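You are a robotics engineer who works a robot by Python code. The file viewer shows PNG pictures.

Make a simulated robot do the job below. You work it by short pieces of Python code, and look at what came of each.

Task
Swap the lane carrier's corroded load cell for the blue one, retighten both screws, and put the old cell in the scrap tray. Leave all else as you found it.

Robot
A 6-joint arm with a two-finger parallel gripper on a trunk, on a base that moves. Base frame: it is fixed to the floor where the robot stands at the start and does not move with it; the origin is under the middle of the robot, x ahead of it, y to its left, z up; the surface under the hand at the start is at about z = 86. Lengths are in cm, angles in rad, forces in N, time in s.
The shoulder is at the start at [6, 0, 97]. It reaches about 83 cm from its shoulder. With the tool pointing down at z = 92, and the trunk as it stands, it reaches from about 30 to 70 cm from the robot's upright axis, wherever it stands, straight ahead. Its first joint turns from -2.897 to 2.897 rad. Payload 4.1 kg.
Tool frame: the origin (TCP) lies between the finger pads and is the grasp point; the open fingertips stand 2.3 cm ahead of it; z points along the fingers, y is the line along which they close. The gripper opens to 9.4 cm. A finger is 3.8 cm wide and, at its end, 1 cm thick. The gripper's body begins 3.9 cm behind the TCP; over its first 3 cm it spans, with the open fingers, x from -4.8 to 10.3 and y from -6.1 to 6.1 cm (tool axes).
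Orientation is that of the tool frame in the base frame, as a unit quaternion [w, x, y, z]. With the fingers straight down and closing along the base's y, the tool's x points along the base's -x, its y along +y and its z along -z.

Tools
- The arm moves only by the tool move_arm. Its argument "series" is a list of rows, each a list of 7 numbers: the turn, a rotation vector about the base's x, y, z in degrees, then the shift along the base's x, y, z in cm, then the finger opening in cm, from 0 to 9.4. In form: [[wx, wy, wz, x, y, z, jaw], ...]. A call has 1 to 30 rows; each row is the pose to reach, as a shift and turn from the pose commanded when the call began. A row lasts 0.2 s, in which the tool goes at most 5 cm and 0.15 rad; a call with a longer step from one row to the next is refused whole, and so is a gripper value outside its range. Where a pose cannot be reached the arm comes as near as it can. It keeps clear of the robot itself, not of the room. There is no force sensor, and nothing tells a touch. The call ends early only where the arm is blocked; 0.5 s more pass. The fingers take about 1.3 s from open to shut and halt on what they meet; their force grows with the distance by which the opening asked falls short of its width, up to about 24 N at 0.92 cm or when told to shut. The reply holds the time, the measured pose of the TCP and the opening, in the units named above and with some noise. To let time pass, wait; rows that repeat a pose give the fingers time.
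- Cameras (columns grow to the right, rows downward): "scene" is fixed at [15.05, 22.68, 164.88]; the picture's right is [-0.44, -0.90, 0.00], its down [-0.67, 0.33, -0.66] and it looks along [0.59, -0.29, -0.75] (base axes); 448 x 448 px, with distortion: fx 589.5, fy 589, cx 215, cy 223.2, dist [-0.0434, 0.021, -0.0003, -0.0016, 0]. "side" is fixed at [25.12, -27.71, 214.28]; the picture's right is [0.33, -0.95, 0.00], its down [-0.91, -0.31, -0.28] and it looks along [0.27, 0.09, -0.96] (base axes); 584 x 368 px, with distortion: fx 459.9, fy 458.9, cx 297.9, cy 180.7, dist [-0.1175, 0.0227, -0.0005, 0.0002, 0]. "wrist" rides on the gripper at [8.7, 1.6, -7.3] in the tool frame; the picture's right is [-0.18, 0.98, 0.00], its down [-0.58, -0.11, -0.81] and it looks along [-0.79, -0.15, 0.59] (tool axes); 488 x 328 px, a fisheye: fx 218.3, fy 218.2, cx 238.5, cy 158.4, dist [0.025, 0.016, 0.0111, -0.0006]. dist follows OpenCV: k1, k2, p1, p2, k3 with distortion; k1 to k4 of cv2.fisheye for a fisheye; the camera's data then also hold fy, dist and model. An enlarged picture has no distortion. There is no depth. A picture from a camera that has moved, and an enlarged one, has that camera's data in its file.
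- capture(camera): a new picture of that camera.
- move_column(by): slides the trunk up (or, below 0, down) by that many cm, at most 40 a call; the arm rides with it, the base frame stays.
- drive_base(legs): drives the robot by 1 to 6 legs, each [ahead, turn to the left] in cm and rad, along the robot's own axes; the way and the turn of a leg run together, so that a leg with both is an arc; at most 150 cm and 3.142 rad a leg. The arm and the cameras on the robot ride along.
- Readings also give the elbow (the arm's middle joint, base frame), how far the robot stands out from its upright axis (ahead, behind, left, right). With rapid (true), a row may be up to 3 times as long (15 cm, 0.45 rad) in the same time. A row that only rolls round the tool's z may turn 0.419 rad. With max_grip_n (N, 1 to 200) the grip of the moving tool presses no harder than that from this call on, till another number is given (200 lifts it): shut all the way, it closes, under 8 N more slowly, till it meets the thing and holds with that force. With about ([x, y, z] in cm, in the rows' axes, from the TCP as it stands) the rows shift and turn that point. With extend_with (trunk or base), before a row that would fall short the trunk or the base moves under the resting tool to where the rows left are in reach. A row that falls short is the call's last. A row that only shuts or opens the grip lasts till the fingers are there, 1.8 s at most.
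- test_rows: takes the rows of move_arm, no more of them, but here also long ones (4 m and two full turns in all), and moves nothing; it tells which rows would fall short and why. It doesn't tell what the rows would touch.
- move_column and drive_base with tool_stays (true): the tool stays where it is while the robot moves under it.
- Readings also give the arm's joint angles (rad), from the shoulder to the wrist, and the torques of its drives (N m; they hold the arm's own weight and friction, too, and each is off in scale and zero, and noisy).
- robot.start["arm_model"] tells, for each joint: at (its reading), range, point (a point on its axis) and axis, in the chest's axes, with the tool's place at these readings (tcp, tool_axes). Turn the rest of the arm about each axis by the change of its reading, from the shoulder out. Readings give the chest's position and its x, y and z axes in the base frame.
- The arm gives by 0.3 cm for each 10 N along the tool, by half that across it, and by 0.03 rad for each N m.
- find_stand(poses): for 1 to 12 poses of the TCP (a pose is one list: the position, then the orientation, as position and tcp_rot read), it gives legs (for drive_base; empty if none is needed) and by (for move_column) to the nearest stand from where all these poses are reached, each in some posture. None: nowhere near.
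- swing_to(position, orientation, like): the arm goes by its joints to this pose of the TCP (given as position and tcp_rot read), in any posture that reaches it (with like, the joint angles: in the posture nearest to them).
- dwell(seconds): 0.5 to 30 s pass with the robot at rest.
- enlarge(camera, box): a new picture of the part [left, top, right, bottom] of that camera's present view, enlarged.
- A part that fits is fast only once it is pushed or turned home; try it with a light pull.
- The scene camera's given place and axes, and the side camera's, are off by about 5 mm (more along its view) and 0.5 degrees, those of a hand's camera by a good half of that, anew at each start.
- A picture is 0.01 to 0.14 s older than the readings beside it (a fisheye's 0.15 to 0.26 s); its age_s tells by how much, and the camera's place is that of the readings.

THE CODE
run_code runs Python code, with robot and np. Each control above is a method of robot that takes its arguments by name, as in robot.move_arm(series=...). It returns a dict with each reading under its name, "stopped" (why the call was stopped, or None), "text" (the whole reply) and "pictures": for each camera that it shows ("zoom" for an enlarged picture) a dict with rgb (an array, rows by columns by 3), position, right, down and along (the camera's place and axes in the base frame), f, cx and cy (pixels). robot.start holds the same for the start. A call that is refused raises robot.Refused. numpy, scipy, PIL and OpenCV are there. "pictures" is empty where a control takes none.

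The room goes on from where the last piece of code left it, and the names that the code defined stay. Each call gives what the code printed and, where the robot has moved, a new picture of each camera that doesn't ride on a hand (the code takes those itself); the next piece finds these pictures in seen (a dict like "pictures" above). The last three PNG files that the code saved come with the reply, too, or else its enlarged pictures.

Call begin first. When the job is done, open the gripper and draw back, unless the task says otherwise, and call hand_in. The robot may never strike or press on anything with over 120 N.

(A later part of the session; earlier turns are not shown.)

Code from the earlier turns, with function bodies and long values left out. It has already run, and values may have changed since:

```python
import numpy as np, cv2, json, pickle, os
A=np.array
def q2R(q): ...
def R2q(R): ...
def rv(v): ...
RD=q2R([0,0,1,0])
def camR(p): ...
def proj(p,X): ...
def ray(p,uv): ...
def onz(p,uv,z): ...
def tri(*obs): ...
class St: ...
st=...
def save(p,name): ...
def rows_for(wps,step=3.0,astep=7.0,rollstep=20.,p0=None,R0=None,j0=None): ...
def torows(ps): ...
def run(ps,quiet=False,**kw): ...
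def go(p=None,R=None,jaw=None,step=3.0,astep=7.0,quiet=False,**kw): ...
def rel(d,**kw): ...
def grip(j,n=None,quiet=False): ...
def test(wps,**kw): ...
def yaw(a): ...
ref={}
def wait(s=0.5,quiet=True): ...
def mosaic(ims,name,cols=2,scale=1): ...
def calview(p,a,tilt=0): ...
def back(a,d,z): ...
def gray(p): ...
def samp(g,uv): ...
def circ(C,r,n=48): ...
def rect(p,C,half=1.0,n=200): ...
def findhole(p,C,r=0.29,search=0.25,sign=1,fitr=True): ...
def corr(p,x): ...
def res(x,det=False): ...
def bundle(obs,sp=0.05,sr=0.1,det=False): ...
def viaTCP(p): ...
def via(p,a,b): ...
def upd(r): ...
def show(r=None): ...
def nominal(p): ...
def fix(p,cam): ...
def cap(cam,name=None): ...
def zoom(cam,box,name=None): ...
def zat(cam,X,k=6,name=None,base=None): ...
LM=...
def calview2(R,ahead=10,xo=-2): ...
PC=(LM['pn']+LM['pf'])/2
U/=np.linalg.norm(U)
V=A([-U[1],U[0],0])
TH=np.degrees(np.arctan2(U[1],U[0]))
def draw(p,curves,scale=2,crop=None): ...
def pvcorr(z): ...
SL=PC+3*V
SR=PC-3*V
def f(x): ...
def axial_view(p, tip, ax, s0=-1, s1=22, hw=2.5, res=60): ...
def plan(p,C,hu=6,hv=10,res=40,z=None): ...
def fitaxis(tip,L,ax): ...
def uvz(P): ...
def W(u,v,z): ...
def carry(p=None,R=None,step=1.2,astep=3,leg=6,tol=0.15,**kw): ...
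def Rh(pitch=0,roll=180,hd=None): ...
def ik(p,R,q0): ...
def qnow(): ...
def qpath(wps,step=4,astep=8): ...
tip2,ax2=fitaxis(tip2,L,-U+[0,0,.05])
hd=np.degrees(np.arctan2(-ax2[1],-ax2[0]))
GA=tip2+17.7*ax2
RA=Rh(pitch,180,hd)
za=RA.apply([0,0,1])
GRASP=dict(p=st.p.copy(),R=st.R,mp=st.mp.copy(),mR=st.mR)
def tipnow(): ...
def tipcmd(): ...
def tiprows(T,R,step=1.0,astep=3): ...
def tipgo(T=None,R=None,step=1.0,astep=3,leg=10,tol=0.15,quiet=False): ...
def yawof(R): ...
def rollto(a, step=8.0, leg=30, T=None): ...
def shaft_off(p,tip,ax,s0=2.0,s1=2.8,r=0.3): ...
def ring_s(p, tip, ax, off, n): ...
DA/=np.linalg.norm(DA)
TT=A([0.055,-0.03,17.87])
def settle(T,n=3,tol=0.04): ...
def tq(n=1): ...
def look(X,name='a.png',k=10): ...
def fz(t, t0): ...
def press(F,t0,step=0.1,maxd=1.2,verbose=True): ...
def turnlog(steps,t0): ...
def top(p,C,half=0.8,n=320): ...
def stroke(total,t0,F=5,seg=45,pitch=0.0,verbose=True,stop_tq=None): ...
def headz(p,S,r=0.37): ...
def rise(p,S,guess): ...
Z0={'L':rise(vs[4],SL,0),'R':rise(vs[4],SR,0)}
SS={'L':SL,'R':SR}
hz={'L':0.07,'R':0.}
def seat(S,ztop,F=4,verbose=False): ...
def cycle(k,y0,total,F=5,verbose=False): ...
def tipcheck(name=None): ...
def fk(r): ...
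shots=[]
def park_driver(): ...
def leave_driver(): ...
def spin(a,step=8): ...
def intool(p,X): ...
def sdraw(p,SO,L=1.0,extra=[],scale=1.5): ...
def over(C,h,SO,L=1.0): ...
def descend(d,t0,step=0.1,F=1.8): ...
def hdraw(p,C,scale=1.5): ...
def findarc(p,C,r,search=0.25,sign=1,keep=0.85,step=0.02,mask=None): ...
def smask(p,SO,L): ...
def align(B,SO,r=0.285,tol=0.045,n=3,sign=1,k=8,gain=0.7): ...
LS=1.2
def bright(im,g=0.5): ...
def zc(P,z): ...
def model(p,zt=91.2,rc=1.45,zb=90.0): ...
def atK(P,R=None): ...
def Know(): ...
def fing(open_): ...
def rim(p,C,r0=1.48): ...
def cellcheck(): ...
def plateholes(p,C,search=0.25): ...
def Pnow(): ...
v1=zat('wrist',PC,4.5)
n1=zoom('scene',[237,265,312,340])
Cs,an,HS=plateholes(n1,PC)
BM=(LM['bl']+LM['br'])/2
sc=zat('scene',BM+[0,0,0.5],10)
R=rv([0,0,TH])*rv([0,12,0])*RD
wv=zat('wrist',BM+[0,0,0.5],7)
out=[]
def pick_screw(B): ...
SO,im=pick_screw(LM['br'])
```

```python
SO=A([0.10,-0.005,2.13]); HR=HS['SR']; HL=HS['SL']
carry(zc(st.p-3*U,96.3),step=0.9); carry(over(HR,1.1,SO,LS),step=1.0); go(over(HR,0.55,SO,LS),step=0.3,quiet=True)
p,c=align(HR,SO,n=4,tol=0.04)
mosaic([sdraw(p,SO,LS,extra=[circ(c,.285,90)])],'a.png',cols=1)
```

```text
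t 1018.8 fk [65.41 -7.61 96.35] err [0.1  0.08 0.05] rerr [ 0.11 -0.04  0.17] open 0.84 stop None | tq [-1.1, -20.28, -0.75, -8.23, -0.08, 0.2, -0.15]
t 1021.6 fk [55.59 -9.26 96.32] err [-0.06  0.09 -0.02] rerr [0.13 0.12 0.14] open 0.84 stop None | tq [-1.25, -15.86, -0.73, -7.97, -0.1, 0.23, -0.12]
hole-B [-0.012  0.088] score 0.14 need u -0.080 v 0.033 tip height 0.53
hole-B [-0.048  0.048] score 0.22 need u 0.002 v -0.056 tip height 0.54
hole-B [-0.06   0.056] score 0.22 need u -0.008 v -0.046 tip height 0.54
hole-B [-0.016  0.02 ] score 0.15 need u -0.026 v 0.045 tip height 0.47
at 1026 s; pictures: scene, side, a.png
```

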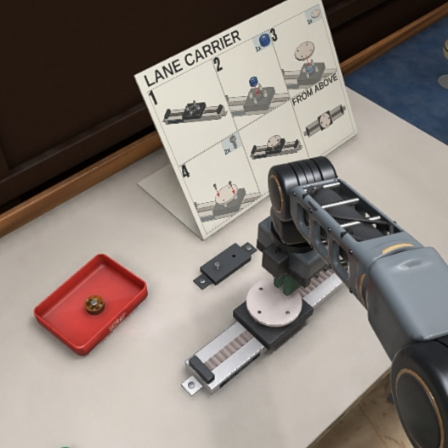

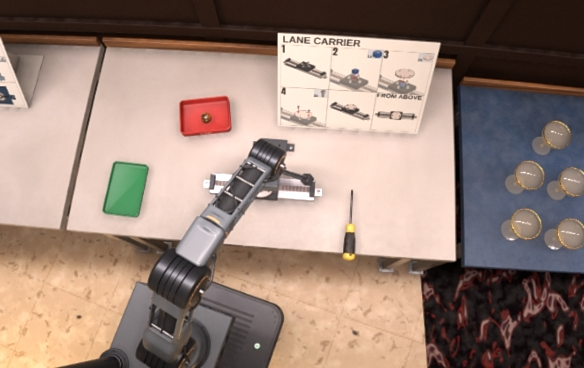

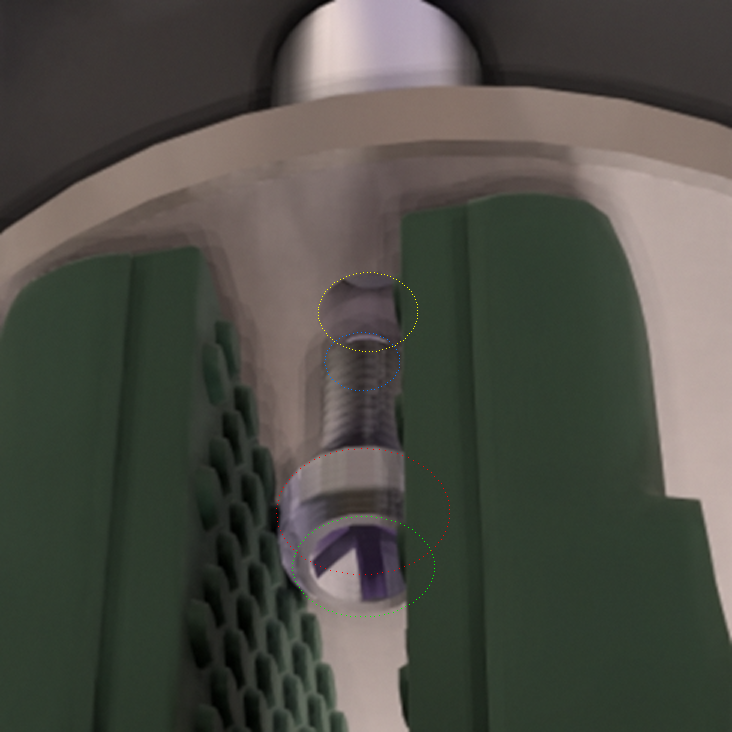

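```python
def srise(): return st.mp[2]-SO[2]-91.904
rel(-0.02*U+0.015*V,quiet=True)
t0=tq(2); ok=descend(1.5,t0,F=1.5); print('head underside above plate',srise())
p=zat('wrist',HR+[0,0,0.6],8); mosaic([sdraw(p,SO,LS,extra=[circ(HR,.285,90)])],'a.png',cols=1)
```

```text
z 95.64 cmd 95.68 F -0.4 [ 0.04 -0.22 -0.17 -0.11  0.    0.01 -0.01] 0.84
z 95.64 cmd 95.58 F -0.1 [ 0.08 -0.05 -0.1   0.01  0.   -0.04 -0.01] 0.84
z 95.51 cmd 95.48 F 0.1 [ 0.13  0.1  -0.03 -0.07 -0.01  0.01 -0.01] 0.84
z 95.41 cmd 95.38 F -0.2 [ 0.08 -0.17 -0.1  -0.    0.01  0.02 -0.01] 0.84
z 95.29 cmd 95.28 F -0.3 [ 0.04 -0.2  -0.17 -0.07  0.01  0.01 -0.01] 0.84
z 95.22 cmd 95.18 F -0.4 [ 0.03 -0.33 -0.16  0.06  0.    0.01 -0.01] 0.84
z 95.16 cmd 95.08 F -0.1 [ 0.11 -0.05 -0.13  0.01  0.    0.01 -0.01] 0.84
z 95.03 cmd 94.98 F 0.1 [ 0.14  0.05 -0.03 -0.    0.   -0.01 -0.01] 0.84
z 94.87 cmd 94.88 F -0.2 [ 0.05 -0.11 -0.12 -0.   -0.01  0.01 -0.01] 0.84
z 94.83 cmd 94.78 F -0.2 [ 0.13 -0.12 -0.14  0.01  0.   -0.01 -0.01] 0.84
z 94.76 cmd 94.68 F 0.0 [ 0.15 -0.05 -0.08  0.11 -0.01  0.01 -0.01] 0.84
z 94.68 cmd 94.58 F -0.4 [-0.01 -0.23 -0.09 -0.06 -0.01  0.01 -0.01] 0.84
z 94.49 cmd 94.48 F -1.7 [-0.14 -0.75  0.08 -0.68  0.08 -0.26 -0.02] 0.8
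z 94.50 cmd 94.38 F 2.3 [-0.12  1.06  0.02  0.87  0.05 -0.04 -0.01] 0.8
head underside above plate 0.4648944751592694
at 1041 s; pictures: scene, side, a.png
```

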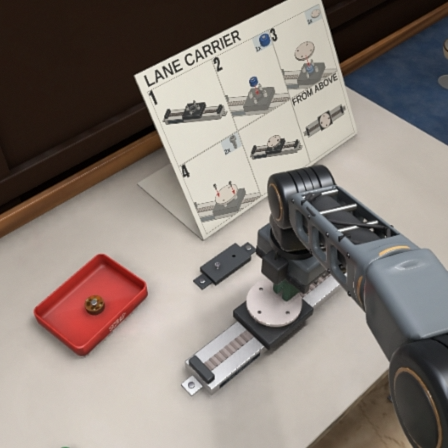

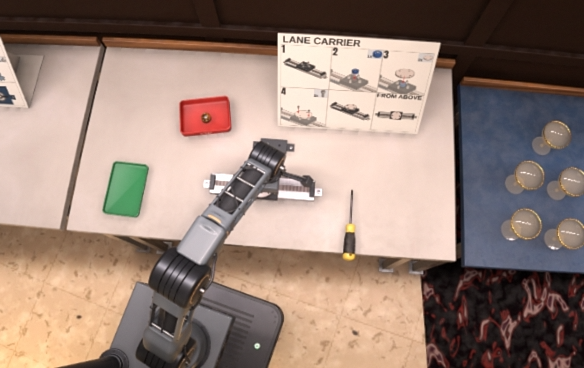

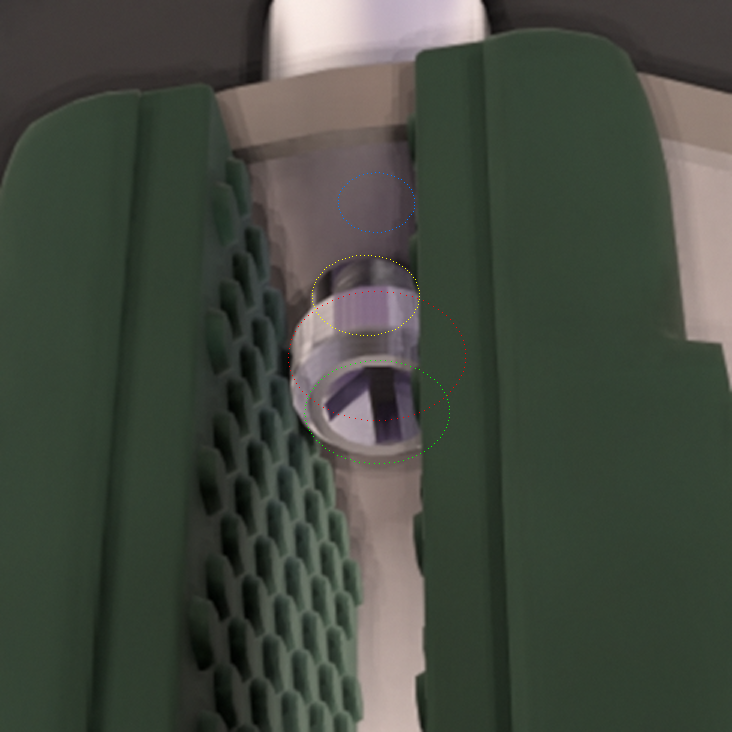

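```python
TTD=TT.copy()
def finger_turn(total,t0,SOx):
    global TT
    TT=A(SOx)
    n=int(np.ceil(abs(total)/45))
    for i in range(n):
        rollto(st.yaw+total/n,T=tipcmd()+[0,0,0.08*total/n/360]); t=tq(); f=fz(t,t0)
        print('yaw %.0f'%st.yaw,'head',(tipnow()-[0,0,91.904]).round(2),'F %.1f'%f,(t-t0).round(2),st.r['opening'])
        if abs(t[6]-t0[6])>0.12: print('stiff'); break
    TT=TTD
def pulltest(t0):
    for i in range(3):
        rel([0,0,0.1],quiet=True); t=tq(); f=fz(t,t0); print('pull: z %.2f F %.1f'%(st.mp[2],f))
        if f<-1.8: break
    rel([0,0,-0.1],quiet=True)
finger_turn(-270,t0,[0.12,0,2.13])
pulltest(t0)
grip(2.2,quiet=True); rel([0,0,2],step=0.6,quiet=True)
go(zc(st.p,97),quiet=True); spin(TH); go(W(24,14,98),quiet=True); wait()
p=zat('scene',SR+[0,0,0.8],10); print('rise',rise(p,SR,0.33)-Z0['R']); save(p,'a.png')
```

```text
yaw 60 head [55.64 -9.52  0.46] F 3.1 [ 0.    1.48  0.03  1.11  0.03  0.12 -0.01] 0.8
yaw 15 head [55.65 -9.49  0.43] F -0.4 [ 0.38  0.11 -0.06 -0.64 -0.01 -0.52 -0.04] 0.8
yaw -30 head [55.61 -9.52  0.36] F 2.6 [ 0.11  1.26 -0.05  0.92  0.02  0.01 -0.01] 0.8
yaw -75 head [55.65 -9.5   0.39] F -0.2 [ 0.32  0.22  0.04 -0.55 -0.06 -0.56 -0.04] 0.79
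yaw -120 head [55.63 -9.44  0.33] F 2.7 [ 0.21  1.42 -0.04  0.77 -0.01 -0.01 -0.05] 0.79
yaw -165 head [55.62 -9.47  0.37] F -1.1 [ 0.44 -0.25 -0.09 -0.8  -0.16 -0.6   0.02] 0.79
pull: z 94.46 F -2.7
rise 0.33200000000000024
at 1064 s; pictures: scene, side, a.png
```

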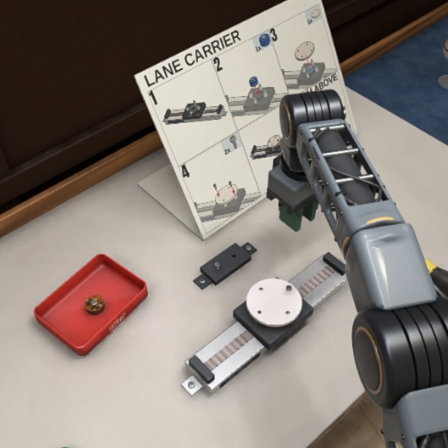

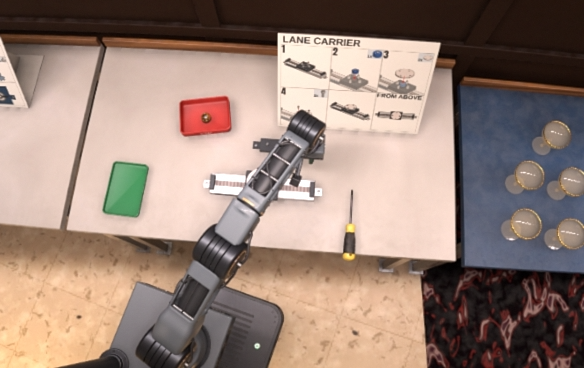

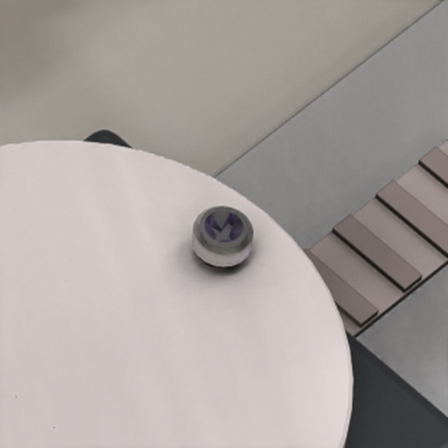

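```python
hz['R']=0.332
go(zc(LM['bl']-3*U,96),quiet=True); spin(TH+90)
SO,im=pick_screw(LM['bl'])
for p in im: p['rgb']=bright(p['rgb'],0.7)
mosaic([hdraw(im[0],LM['bl']+[0,0,.4],1),sdraw(im[1],SO,LS,scale=1),sdraw(im[2],SO,LS,scale=1)],'a.png',cols=3)
```

```text
t 1074.5 fk [67.4  -3.52 89.72] err [ 0.07 -0.01  0.04] rerr [0.12 0.07 0.15] open 2.23 stop None | tq [-1.23, -21.44, -0.7, -7.91, -0.07, 0.13, -0.14]
t 1077.5 fk [67.39 -3.55 89.6 ] err [ 0.06 -0.05 -0.08] rerr [0.01 0.19 0.06] open 0.79 stop None | tq [-1.23, -21.41, -0.76, -7.8, -0.06, 0.11, -0.15]
[-0.04  0.1  -0.02  0.08  0.01 -0.03 -0.  ]
SO [-0.042 -0.103  2.102]
t 1079.8 fk [67.37 -3.39 91.28] err [0.04 0.11 0.  ] rerr [0.12 0.13 0.16] open 0.79 stop None | tq [-1.28, -21.38, -0.68, -7.79, -0.07, 0.11, -0.15]
at 1080 s; pictures: scene, side, a.png
```

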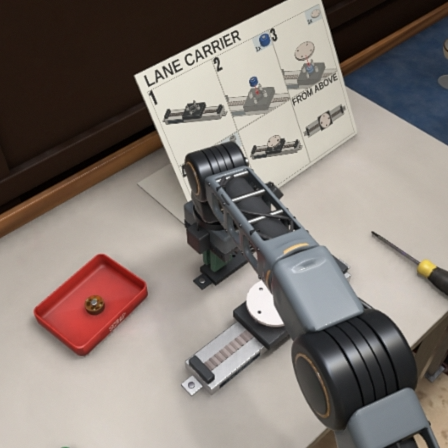

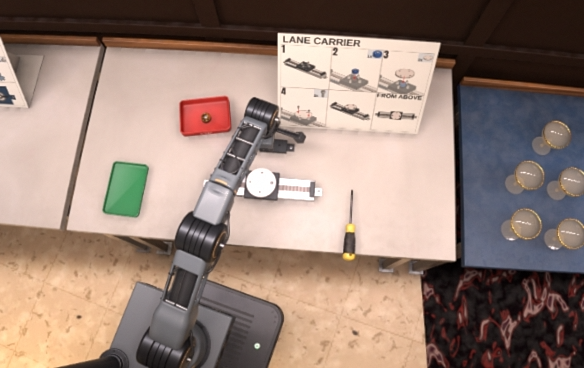

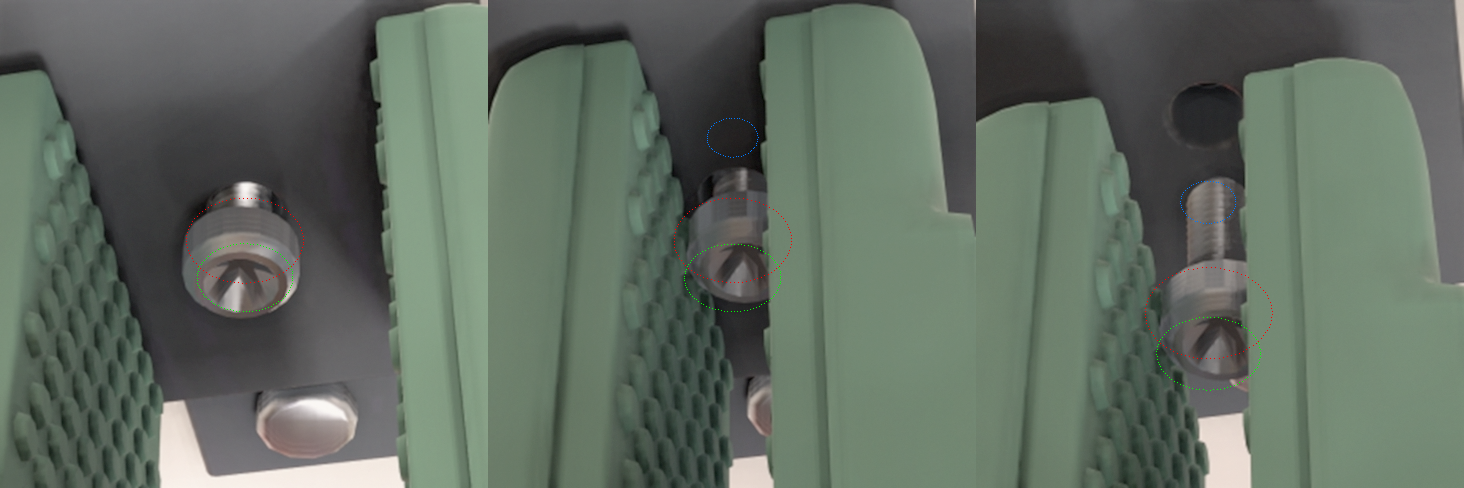

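```python
SO=A([-0.01,-0.01,2.17])
HLt=(HL+SL)/2
carry(zc(st.p-3*U,96.4),step=0.9); carry(over(HLt,1.1,SO,LS),step=1.0); go(over(HLt,0.55,SO,LS),step=0.3,quiet=True)
p,c=align(HLt,SO,n=4,tol=0.04)
ov=[sdraw(p,SO,LS,extra=[circ(c,.285,90)])]
t0=tq(2); ok=descend(1.6,t0,F=1.5); print('head underside above plate',srise())
p=zat('wrist',HLt+[0,0,0.6],8); mosaic(ov+[sdraw(p,SO,LS,extra=[circ(HLt,.285,90)])],'a.png')
```

```text
t 1082.0 fk [64.48 -4.33 96.36] err [ 0.05 -0.07 -0.04] rerr [0.   0.03 0.06] open 0.79 stop None | tq [-0.83, -19.86, -0.73, -8.12, -0.07, 0.23, -0.17]
t 1084.9 fk [54.23 -3.61 96.39] err [0.09 0.06 0.01] rerr [0.1  0.03 0.13] open 0.79 stop None | tq [-0.98, -15.75, -0.77, -7.42, -0.06, 0.24, -0.2]
hole-B [-0.012  0.092] score 0.21 need u -0.131 v 0.066 tip height 0.66
hole-B [0.008 0.016] score 0.30 need u -0.016 v -0.050 tip height 0.62
hole-B [0.02  0.012] score 0.28 need u 0.056 v 0.023 tip height 0.53
hole-B [0.02  0.084] score 0.28 need u 0.023 v 0.008 tip height 0.59
z 95.86 cmd 95.72 F 0.1 [ 0.04 -0.   -0.03  0.11 -0.01  0.    0.01] 0.79
z 95.70 cmd 95.62 F -0.2 [ 0.01 -0.13  0.01 -0.06  0.    0.   -0.01] 0.79
z 95.64 cmd 95.52 F -0.0 [ 0.06 -0.    0.03 -0.   -0.01 -0.02  0.01] 0.79
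z 95.48 cmd 95.42 F -0.2 [-0.04 -0.2  -0.03  0.07 -0.02 -0.01  0.01] 0.79
z 95.35 cmd 95.32 F -0.2 [ 0.03 -0.2   0.08  0.04 -0.01  0.02  0.  ] 0.79
z 95.28 cmd 95.22 F -0.3 [ 0.1  -0.23  0.03  0.03 -0.01  0.01  0.01] 0.79
z 95.17 cmd 95.12 F -0.3 [-0.01 -0.19  0.    0.02 -0.01 -0.01 -0.01] 0.79
z 95.01 cmd 95.02 F -0.2 [-0.03 -0.2   0.05  0.11 -0.01  0.01  0.01] 0.79
z 94.98 cmd 94.92 F -0.4 [-0.06 -0.29 -0.02  0.04  0.01  0.    0.  ] 0.79
z 94.82 cmd 94.82 F -0.2 [ 0.04 -0.18  0.11  0.02  0.    0.01  0.02] 0.79
z 94.66 cmd 94.72 F -0.2 [ 0.01 -0.17 -0.01  0.1  -0.01  0.01  0.01] 0.79
z 94.59 cmd 94.62 F -0.3 [ 0.05 -0.21  0.04  0.03  0.   -0.02  0.01] 0.79
z 94.51 cmd 94.52 F -1.7 [-0.35 -0.8   0.03 -0.57  0.12 -0.23  0.02] 0.79
z 94.46 cmd 94.42 F -0.9 [ 0.06  0.09  0.01 -1.11 -0.02 -0.61  0.  ] 0.79
z 94.46 cmd 94.32 F 2.1 [ 0.05  0.75 -0.04  1.11 -0.03 -0.14  0.01] 0.79
head underside above plate 0.3874405497029443
at 1105 s; pictures: scene, side, a.png
```

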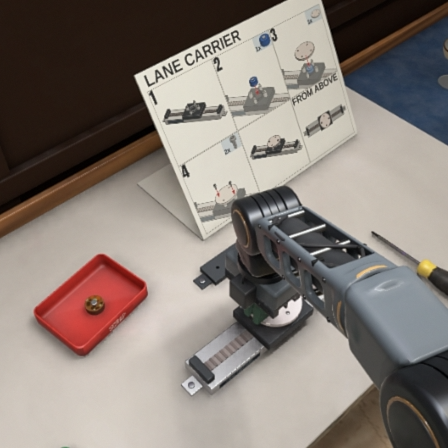

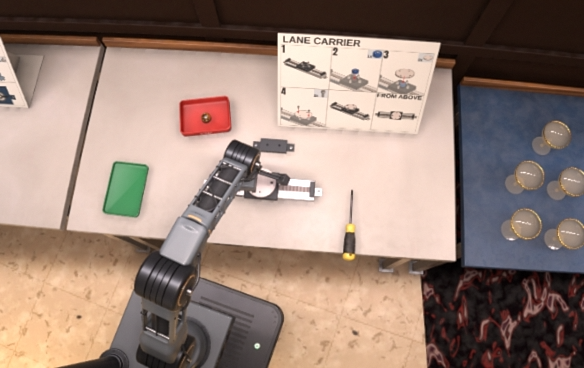

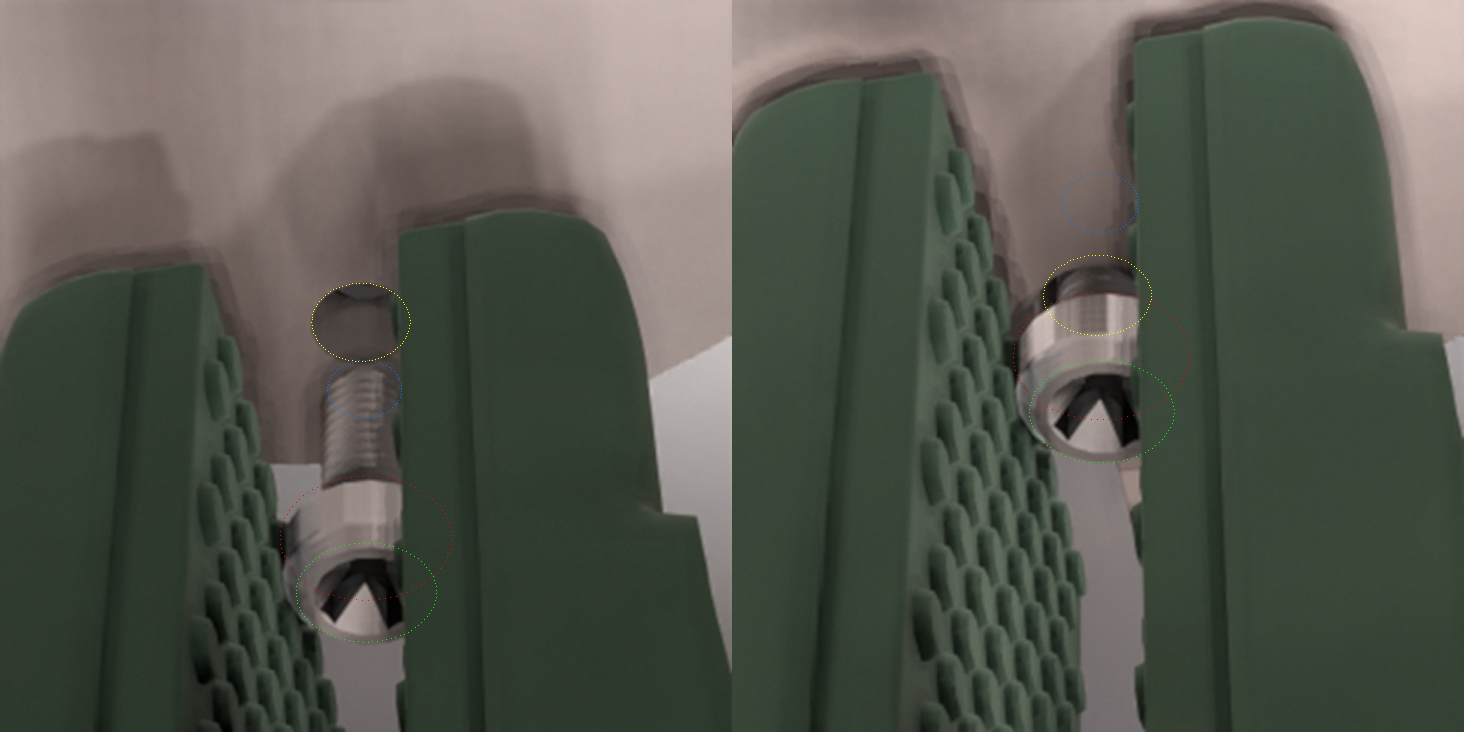

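```python
finger_turn(-270,t0,[-0.01,0,2.17])
pulltest(t0)
grip(2.2,quiet=True); rel([0,0,2],step=0.6,quiet=True)
go(zc(PC,100),jaw=6,quiet=True); spin(TH)
R=rv([0,0,TH])*rv([0,20,0])*RD
go(PC-R.apply([3,0,9]),R,quiet=True); wait(); wl=zat('wrist',SL+[0,0,.6],10); wr=zat('wrist',SR+[0,0,.6],10)
go(W(10,8,102),yaw(TH),quiet=True); wait()
sv={}
for k in 'LR':
    sv[k]=zat('scene',SS[k]+[0,0,0.8],10); hz[k]=rise(sv[k],SS[k],0.33)-Z0[k]
print(hz)
mosaic([top(wl,SL+[0,0,.55]),top(wr,SR+[0,0,.55]),top(sv['L'],SL+[0,0,.73]),top(sv['R'],SR+[0,0,.73])],'a.png',scale=1.4)
```

```text
yaw 60 head [54.12 -3.65  0.33] F 0.4 [ 0.01  0.1   0.04  0.24  0.04  0.02 -0.03] 0.79
yaw 15 head [54.09 -3.67  0.29] F 3.2 [-0.29  0.97 -0.03  1.87  0.24  0.5  -0.03] 0.79
yaw -30 head [54.1  -3.72  0.3 ] F 2.8 [-0.98  1.44 -0.05  0.78  0.35 -0.19  0.01] 0.79
yaw -75 head [54.16 -3.69  0.33] F 3.3 [-0.41  1.47 -0.02  1.21  0.14  0.04  0.  ] 0.79
yaw -120 head [54.09 -3.72  0.3 ] F 2.6 [-1.31  1.24  0.05  0.87  0.41 -0.24  0.02] 0.79
yaw -165 head [54.09 -3.64  0.23] F 2.9 [-1.06  1.52  0.13  0.75  0.36 -0.14  0.01] 0.79
pull: z 94.39 F 0.1
pull: z 94.45 F -2.3
{'L': np.float64(0.33200000000000024), 'R': np.float64(0.34000000000000025)}
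at 1131 s; pictures: scene, side, a.png
```

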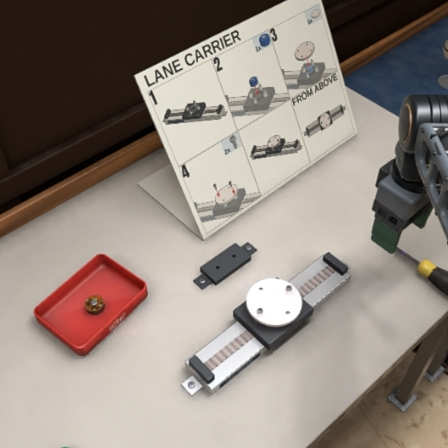

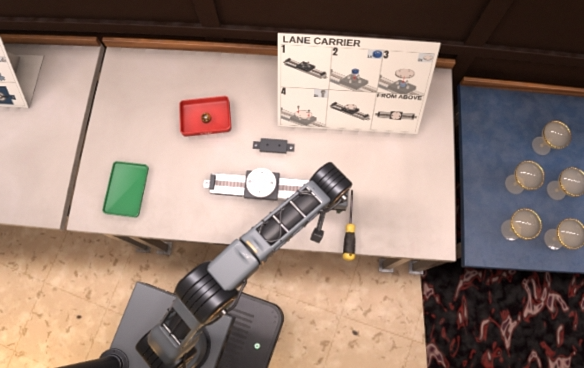

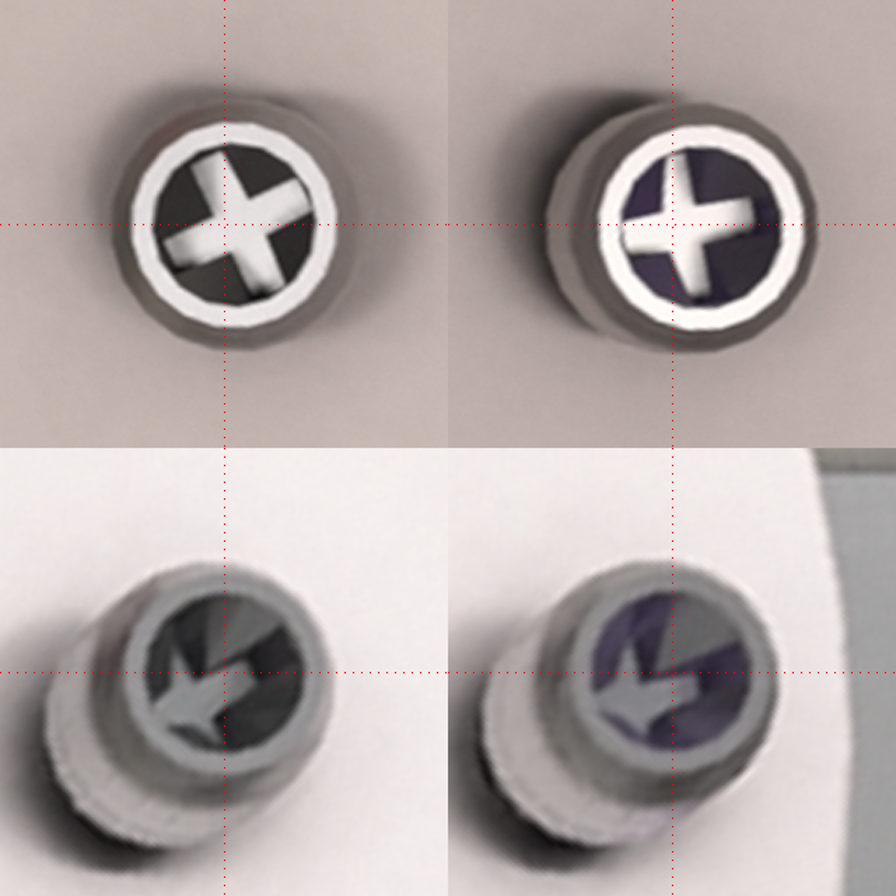

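```python
cross={'L':24.,'R':11.}
def approach_driver():
    go(W(2,4,104),quiet=True); spin(hd-180)
    go(W(-4,0,102),Rh(90,180,hd),quiet=True)
    go(GA-9*za+[0,0,9],RA,jaw=6.0,astep=5,quiet=True)
    go(GA-9*za+[0,0,0.5],step=2,quiet=True); wait()
approach_driver()
s1n=zat('side',W(8,0,87),4); s2n=zat('scene',W(12,0,87),5); w1=zat('wrist',W(6,0,87),3)
mosaic([axial_view(p,tip2,ax2,s1=24) for p in (s1n,s2n,w1)],'a.png',cols=1,scale=0.9)
```

```text
at 1144 s; pictures: scene, side, a.png
```

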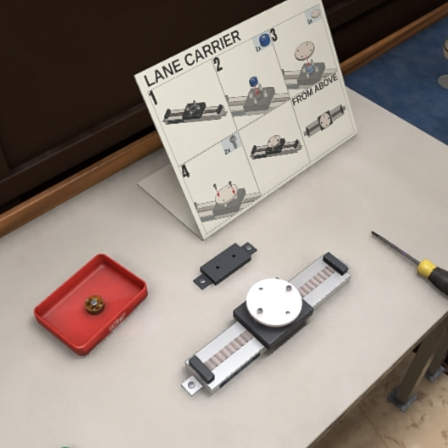

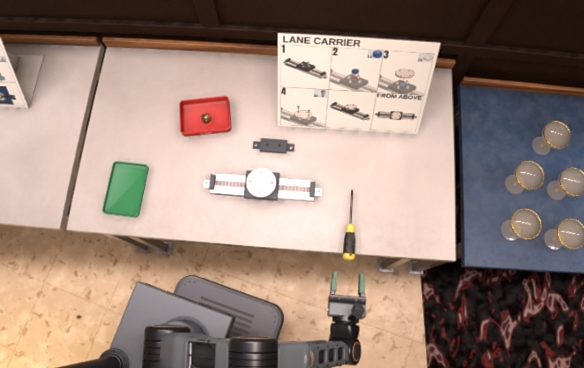

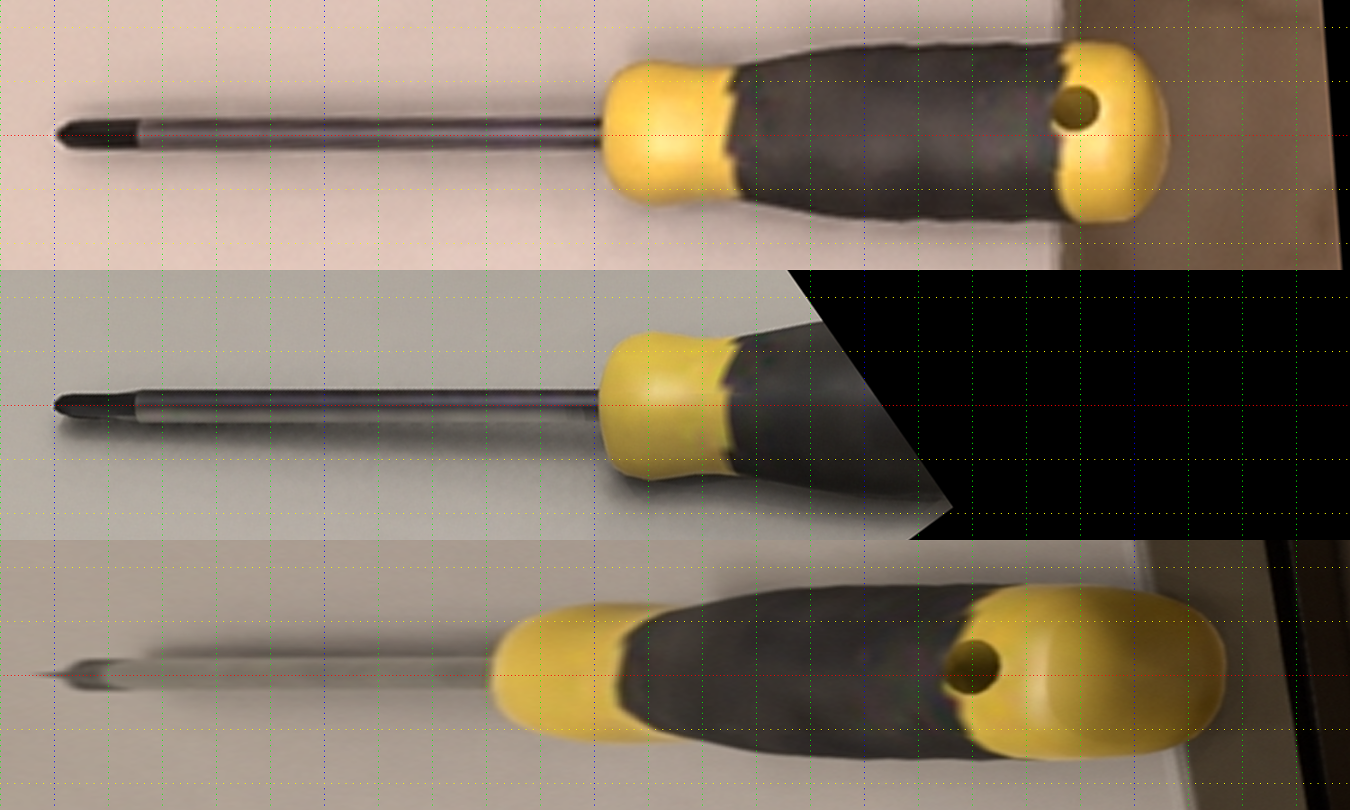

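```python
G2=GRASP['mp']-0.06*U
go(G2-3*za+[0,0,0.3],step=1.5,quiet=True); go(G2+[0,0,0.2],step=0.7,quiet=True); go(G2,step=0.7,quiet=True); wait(quiet=False)
e=st.mp-G2
if np.linalg.norm(e)>0.08: rel(-0.7*e,quiet=True); wait(quiet=False)
grip(0,n=7,quiet=True); wait(); grip(0,n=200,quiet=True); wait(quiet=False)
GRASP=dict(p=st.p.copy(),R=st.R,mp=st.mp.copy(),mR=st.mR)
TT=A([0.055,-0.03,17.87])
k0=zat('wrist',st.mp+st.mR.apply([0,0,8]),3)
tipgo(tipcmd()+[0,0,0.6],step=0.3,quiet=True)
tipgo(W(18.4,0,87.2),Rh(30,180,hd),quiet=True)
tipgo(W(10,0,87.2),Rh(65,180,hd),quiet=True)
tipgo(W(8,12,87.5),Rh(90,180,hd),quiet=True); st.yaw=hd-180
tipgo(W(9,14,94),step=1.2,quiet=True)
tipgo([PC[0],PC[1],93.8],step=1.2)
tv=[]
for a in (-120,-75,-30,15,60,105,150):
    rollto(a); wait(); tv.append(zat('scene',tipnow()+[0,0,1.2],8))
tw=zat('wrist',tipnow(),10)
def tipfit(tv,tw):
    rowsA=[];rb=[];rs=[]
    for p in tv+[tw]:
        tp=p['tp']+p['tR'].apply(TT); ax=p['tR'].apply(DA)
        o1,n,r1,s1_=shaft_off(p,tp,ax,1.9,2.6); s=ring_s(p,tp,ax,o1,n); nt=p['tR'].inv().apply(n); rs.append(s)
        rowsA.append([nt[0],nt[1],0 if p is tw else 1]); rb.append(o1)
    sol=np.linalg.lstsq(A(rowsA),A(rb),rcond=None)[0]; print(sol,'res',A(rowsA)@sol-A(rb),'ring',A(rs)); return sol,np.mean(rs[:-1])
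sol,rg=tipfit(tv,tw)
mosaic([axial_view(p,p['tp']+p['tR'].apply(TT),p['tR'].apply(DA),-1,4,0.6,150) for p in tv+[tw]],'a.png',cols=2)
```

```text
t 1148.0 fk [ 45.42 -35.42  88.12] err [-0.04  0.02 -0.01] rerr [-0.06 -0.13 -0.15] open 5.98 stop None | tq [-1.22, -17.36, -0.82, -5.44, 0.49, 1.21, -0.16]
t 1152.4 fk [ 45.44 -35.44  88.15] err [-0.02 -0.01  0.02] rerr [-0.08 -0.25 -0.09] open 3.29 stop None | tq [-1.15, -17.0, -0.71, -5.36, 0.48, 1.14, -0.15]
t 1167.0 fk [ 54.81  -6.55 111.65] err [-0.01  0.06 -0.02] rerr [0.01 0.03 0.06] open 3.29 stop None | tq [-1.47, -16.2, -0.67, -7.99, 0.04, 0.01, -0.11]
[-0.028  0.043 -0.019] res [ 0.042 -0.031 -0.004  0.002  0.02  -0.    -0.029 -0.007] ring [1.465 1.73  1.59  1.595 1.555 1.54  1.57  1.655]
at 1182 s; pictures: scene, side, a.png
```

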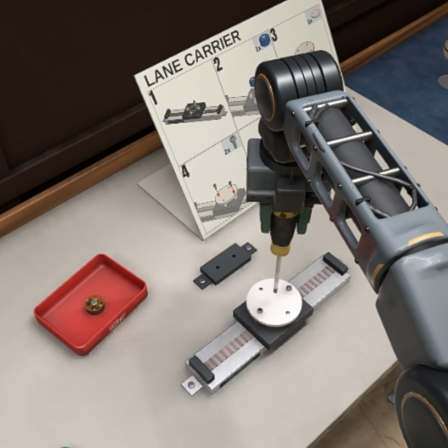

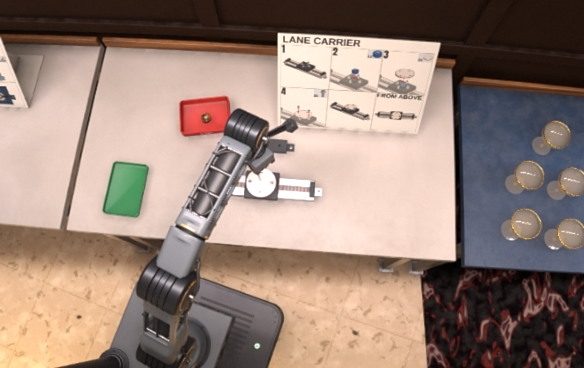

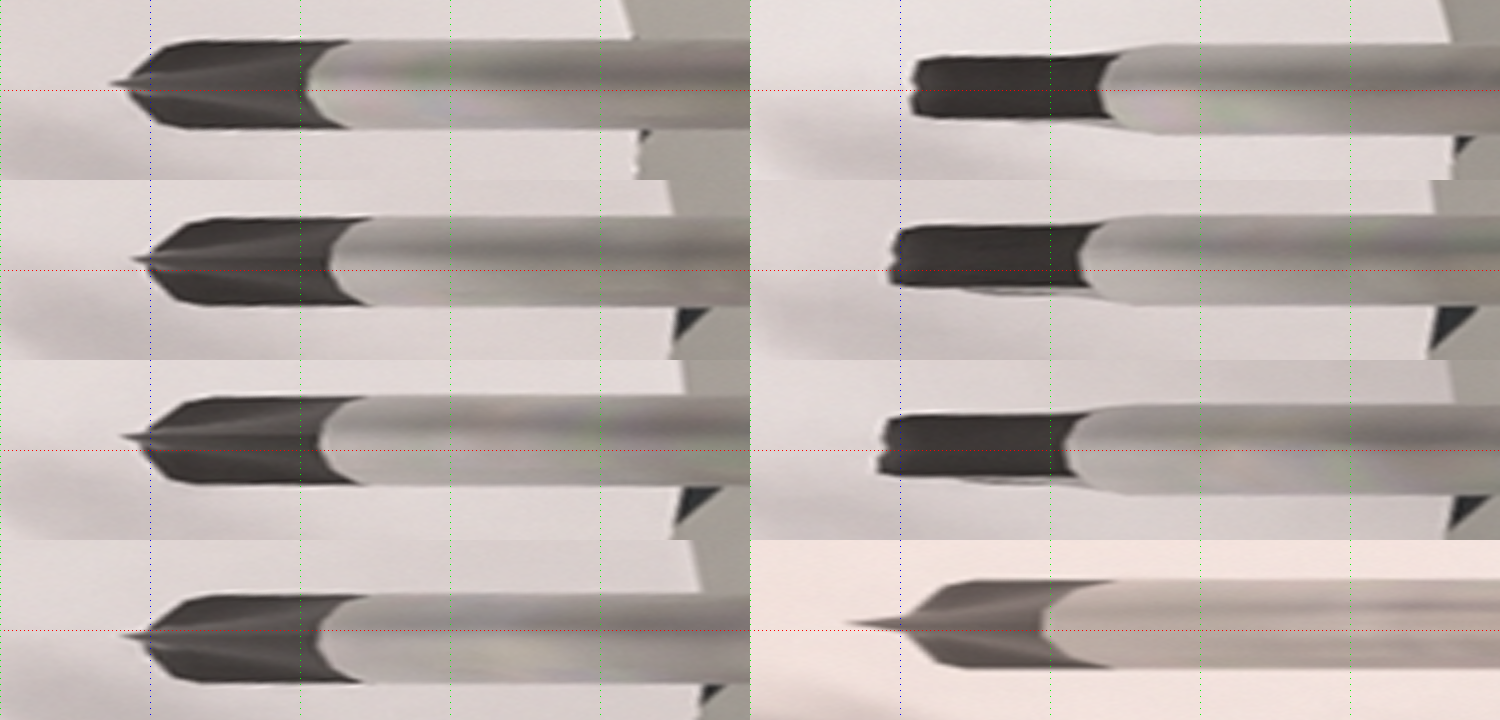

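```python
TT=A([0.03,0.01,17.89]); BIAS=A([0.,0,0])
def cycle(k,y0,total,F=5,verbose=False):
    S=SS[k]; rollto(y0)
    t0=seat(S,92.3+hz[k]); o=stroke(total,t0,F=F,seg=92,pitch=0.08,verbose=verbose,stop_tq=0.1)
    rel([0,0,2.2],step=0.6,quiet=True); wait()
    p=zat('scene',S+[0,0,0.8],10); h=rise(p,S,hz[k]+0.06*np.sign(total))-Z0[k]; hz[k]=h
    print(k,'rise %.3f'%h,'F',o[:,2].round(1),'T7',o[:,3].round(3),'open',st.r['opening']); shots.append(p['rgb'][130:330,124:324]); return p
tipgo([SL[0],SL[1],94.0],quiet=True)
shots=[]
for i in range(5):
    h0=hz['L']; cycle('L',137,-275)
    if h0-hz['L']<0.04 or hz['L']<0.065: break
mosaic(shots,'a.png',cols=5,scale=1.4)
```

```text
seated: tip [54.11 -3.66 92.31] depth 0.32 cmd 91.98 F 8.1
L rise 0.268 F [5.8 7.7 3.7] T7 [ 0.015  0.015 -0.015] open 3.29
seated: tip [54.12 -3.68 92.28] depth 0.29 cmd 92.02 F 5.0
L rise 0.208 F [4.2 3.7 5.7] T7 [ 0.005 -0.025  0.005] open 3.29
seated: tip [54.18 -3.69 92.18] depth 0.33 cmd 91.86 F 5.3
L rise 0.148 F [7.  5.2 5.8] T7 [0.03 0.02 0.  ] open 3.29
seated: tip [54.11 -3.69 92.07] depth 0.38 cmd 91.80 F 5.8
L rise 0.088 F [7.6 3.8 3.7] T7 [0.015 0.005 0.025] open 3.29
seated: tip [54.14 -3.66 92.04] depth 0.35 cmd 91.84 F 5.7
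L rise 0.032 F [4.2 6.1 5.8] T7 [0.01 0.   0.02] open 3.29
at 1309 s; pictures: scene, side, a.png
```

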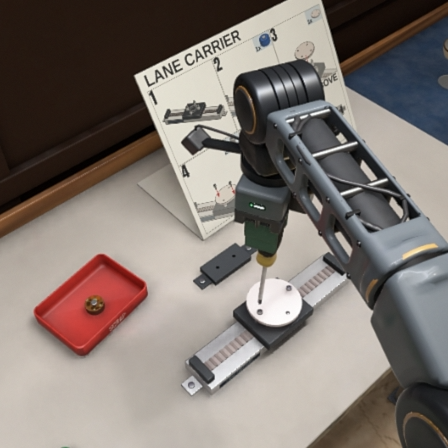

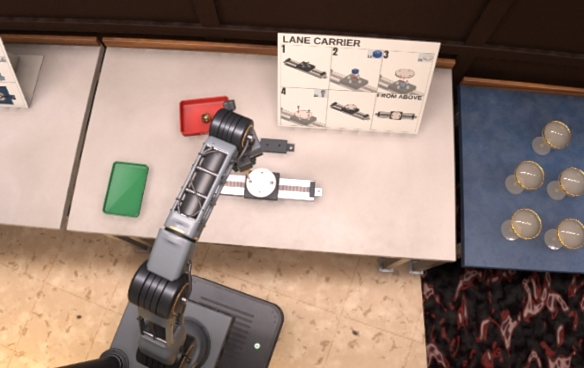

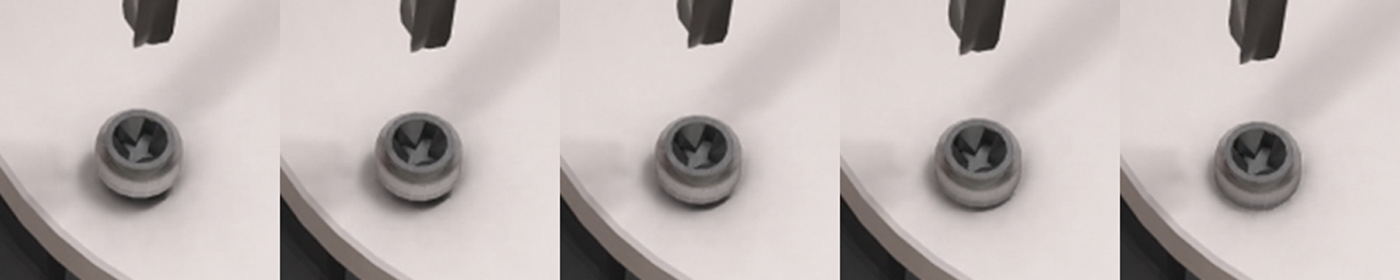

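```python
tipgo([SL[0],SL[1],94.2],quiet=True); tipgo([SR[0],SR[1],94.2],quiet=True)
shots=[]
for i in range(5):
    h0=hz['R']; cycle('R',124,-275)
    if h0-hz['R']<0.04 or hz['R']<0.065: break
mosaic(shots,'a.png',cols=5,scale=1.4)
```

```text
seated: tip [55.66 -9.52 92.33] depth 0.31 cmd 91.99 F 7.2
R rise 0.276 F [5.1 7.1 5.1] T7 [0.02 0.03 0.02] open 3.33
seated: tip [55.6  -9.4  92.22] depth 0.35 cmd 92.03 F 4.8
R rise 0.212 F [5.5 5.4 3.8] T7 [-0.02  0.   -0.01] open 3.33
seated: tip [55.57 -9.43 92.19] depth 0.32 cmd 91.96 F 5.8
R rise 0.156 F [4.  3.9 4. ] T7 [0.01 0.02 0.  ] open 3.33
seated: tip [55.67 -9.44 92.11] depth 0.35 cmd 91.81 F 5.7
R rise 0.092 F [7.9 3.9 4.3] T7 [0.01 0.   0.01] open 3.33
seated: tip [55.68 -9.42 92.08] depth 0.32 cmd 91.84 F 5.1
R rise 0.032 F [3.9 4.  3.6] T7 [ 0.01  0.   -0.01] open 3.33
at 1442 s; pictures: scene, side, a.png
```

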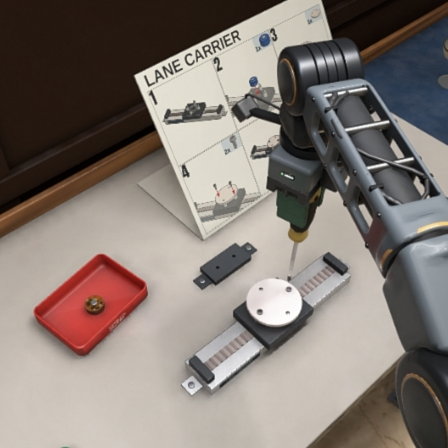

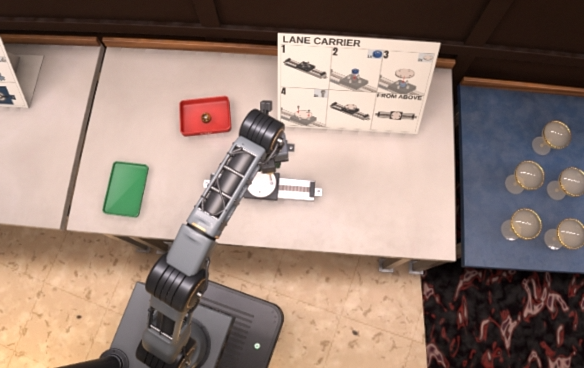

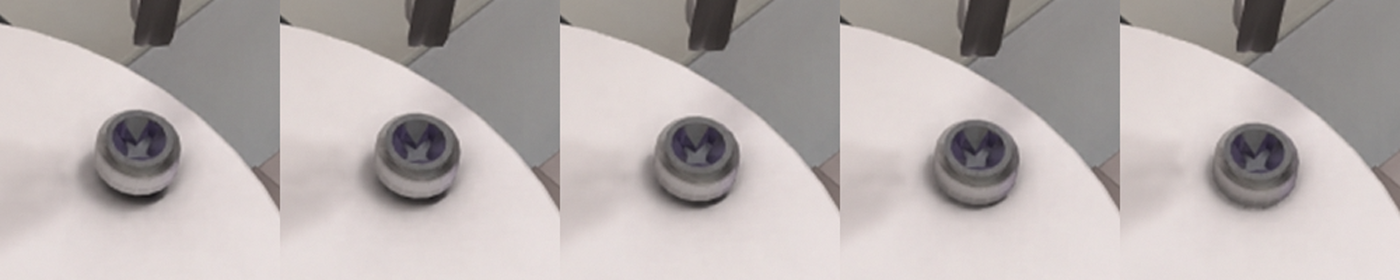

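```python
def tighten(t0,lim,step,maxang):
    y0=st.yaw
    while y0-st.yaw<maxang:
        rollto(st.yaw-step,step=3); t=tq(); d=t-t0; lag=np.degrees((st.mR*st.R.inv()).as_rotvec()[2])
        print('yaw %.1f lag %.2f'%(st.yaw,lag),'tip',tipnow().round(2),'F %.1f'%fz(t,t0),'T7 %.3f'%d[6],st.r['opening'])
        if abs(d[6])>lim: return True
    return False
rollto(124); t0=seat(SR,92.3+hz['R'],F=10)
rollto(st.yaw-95,T=tipcmd()-[0,0,0.02]); 
done=tighten(t0,0.12,5,130)
a,b=look(SR+[0,0,0.6])
```

```text
seated: tip [55.66 -9.47 91.98] depth 0.35 cmd 91.38 F 13.5
yaw 24.0 lag 0.17 tip [55.67 -9.45 91.9 ] F 11.3 T7 -0.010 3.33
yaw 19.0 lag 0.08 tip [55.75 -9.5  91.95] F 13.2 T7 -0.010 3.33
yaw 14.0 lag 0.09 tip [55.69 -9.42 91.94] F 11.2 T7 0.000 3.33
yaw 9.0 lag 0.23 tip [55.74 -9.42 91.96] F 13.6 T7 0.000 3.33
yaw 4.0 lag 0.12 tip [55.74 -9.49 91.9 ] F 13.8 T7 0.010 3.33
yaw -1.0 lag -0.09 tip [55.73 -9.44 91.98] F 13.4 T7 0.010 3.33
yaw -6.0 lag 0.21 tip [55.7  -9.41 91.95] F 13.3 T7 0.000 3.33
yaw -11.0 lag 0.11 tip [55.69 -9.48 91.95] F 13.2 T7 0.030 3.33
yaw -16.0 lag -0.22 tip [55.73 -9.51 91.96] F 11.6 T7 0.010 3.33
yaw -21.0 lag -0.09 tip [55.76 -9.48 92.01] F 11.4 T7 0.000 3.33
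yaw -26.0 lag 0.21 tip [55.73 -9.52 91.98] F 11.2 T7 0.000 3.33
yaw -31.0 lag 0.17 tip [55.75 -9.51 92.01] F 11.2 T7 0.010 3.33
yaw -36.0 lag 0.01 tip [55.74 -9.48 91.96] F 11.5 T7 0.000 3.33
yaw -41.0 lag -0.09 tip [55.68 -9.46 91.91] F 11.2 T7 -0.030 3.33
yaw -46.0 lag 0.04 tip [55.73 -9.5  91.97] F 11.6 T7 0.000 3.33
yaw -51.0 lag 0.12 tip [55.75 -9.47 91.96] F 11.7 T7 -0.020 3.33
yaw -56.0 lag 0.08 tip [55.67 -9.49 91.91] F 11.4 T7 0.000 3.33
yaw -61.0 lag 0.08 tip [55.7  -9.49 92.01] F 11.4 T7 0.000 3.33
yaw -66.0 lag 0.10 tip [55.75 -9.47 91.98] F 11.3 T7 0.010 3.33
yaw -71.0 lag 0.18 tip [55.76 -9.5  91.97] F 13.5 T7 0.010 3.33
yaw -76.0 lag 0.31 tip [55.73 -9.5  92.  ] F 13.9 T7 0.010 3.33
yaw -81.0 lag 0.20 tip [55.69 -9.54 91.9 ] F 13.8 T7 0.010 3.33
yaw -86.0 lag 0.28 tip [55.7  -9.56 91.95] F 13.3 T7 0.060 3.33
yaw -91.0 lag 0.12 tip [55.69 -9.53 91.91] F 13.1 T7 0.050 3.33
yaw -96.0 lag 0.30 tip [55.72 -9.47 92.01] F 11.1 T7 0.070 3.33
yaw -101.0 lag -0.02 tip [55.66 -9.53 91.94] F 11.0 T7 0.020 3.33
at 1495 s; pictures: scene, side, a.png
```

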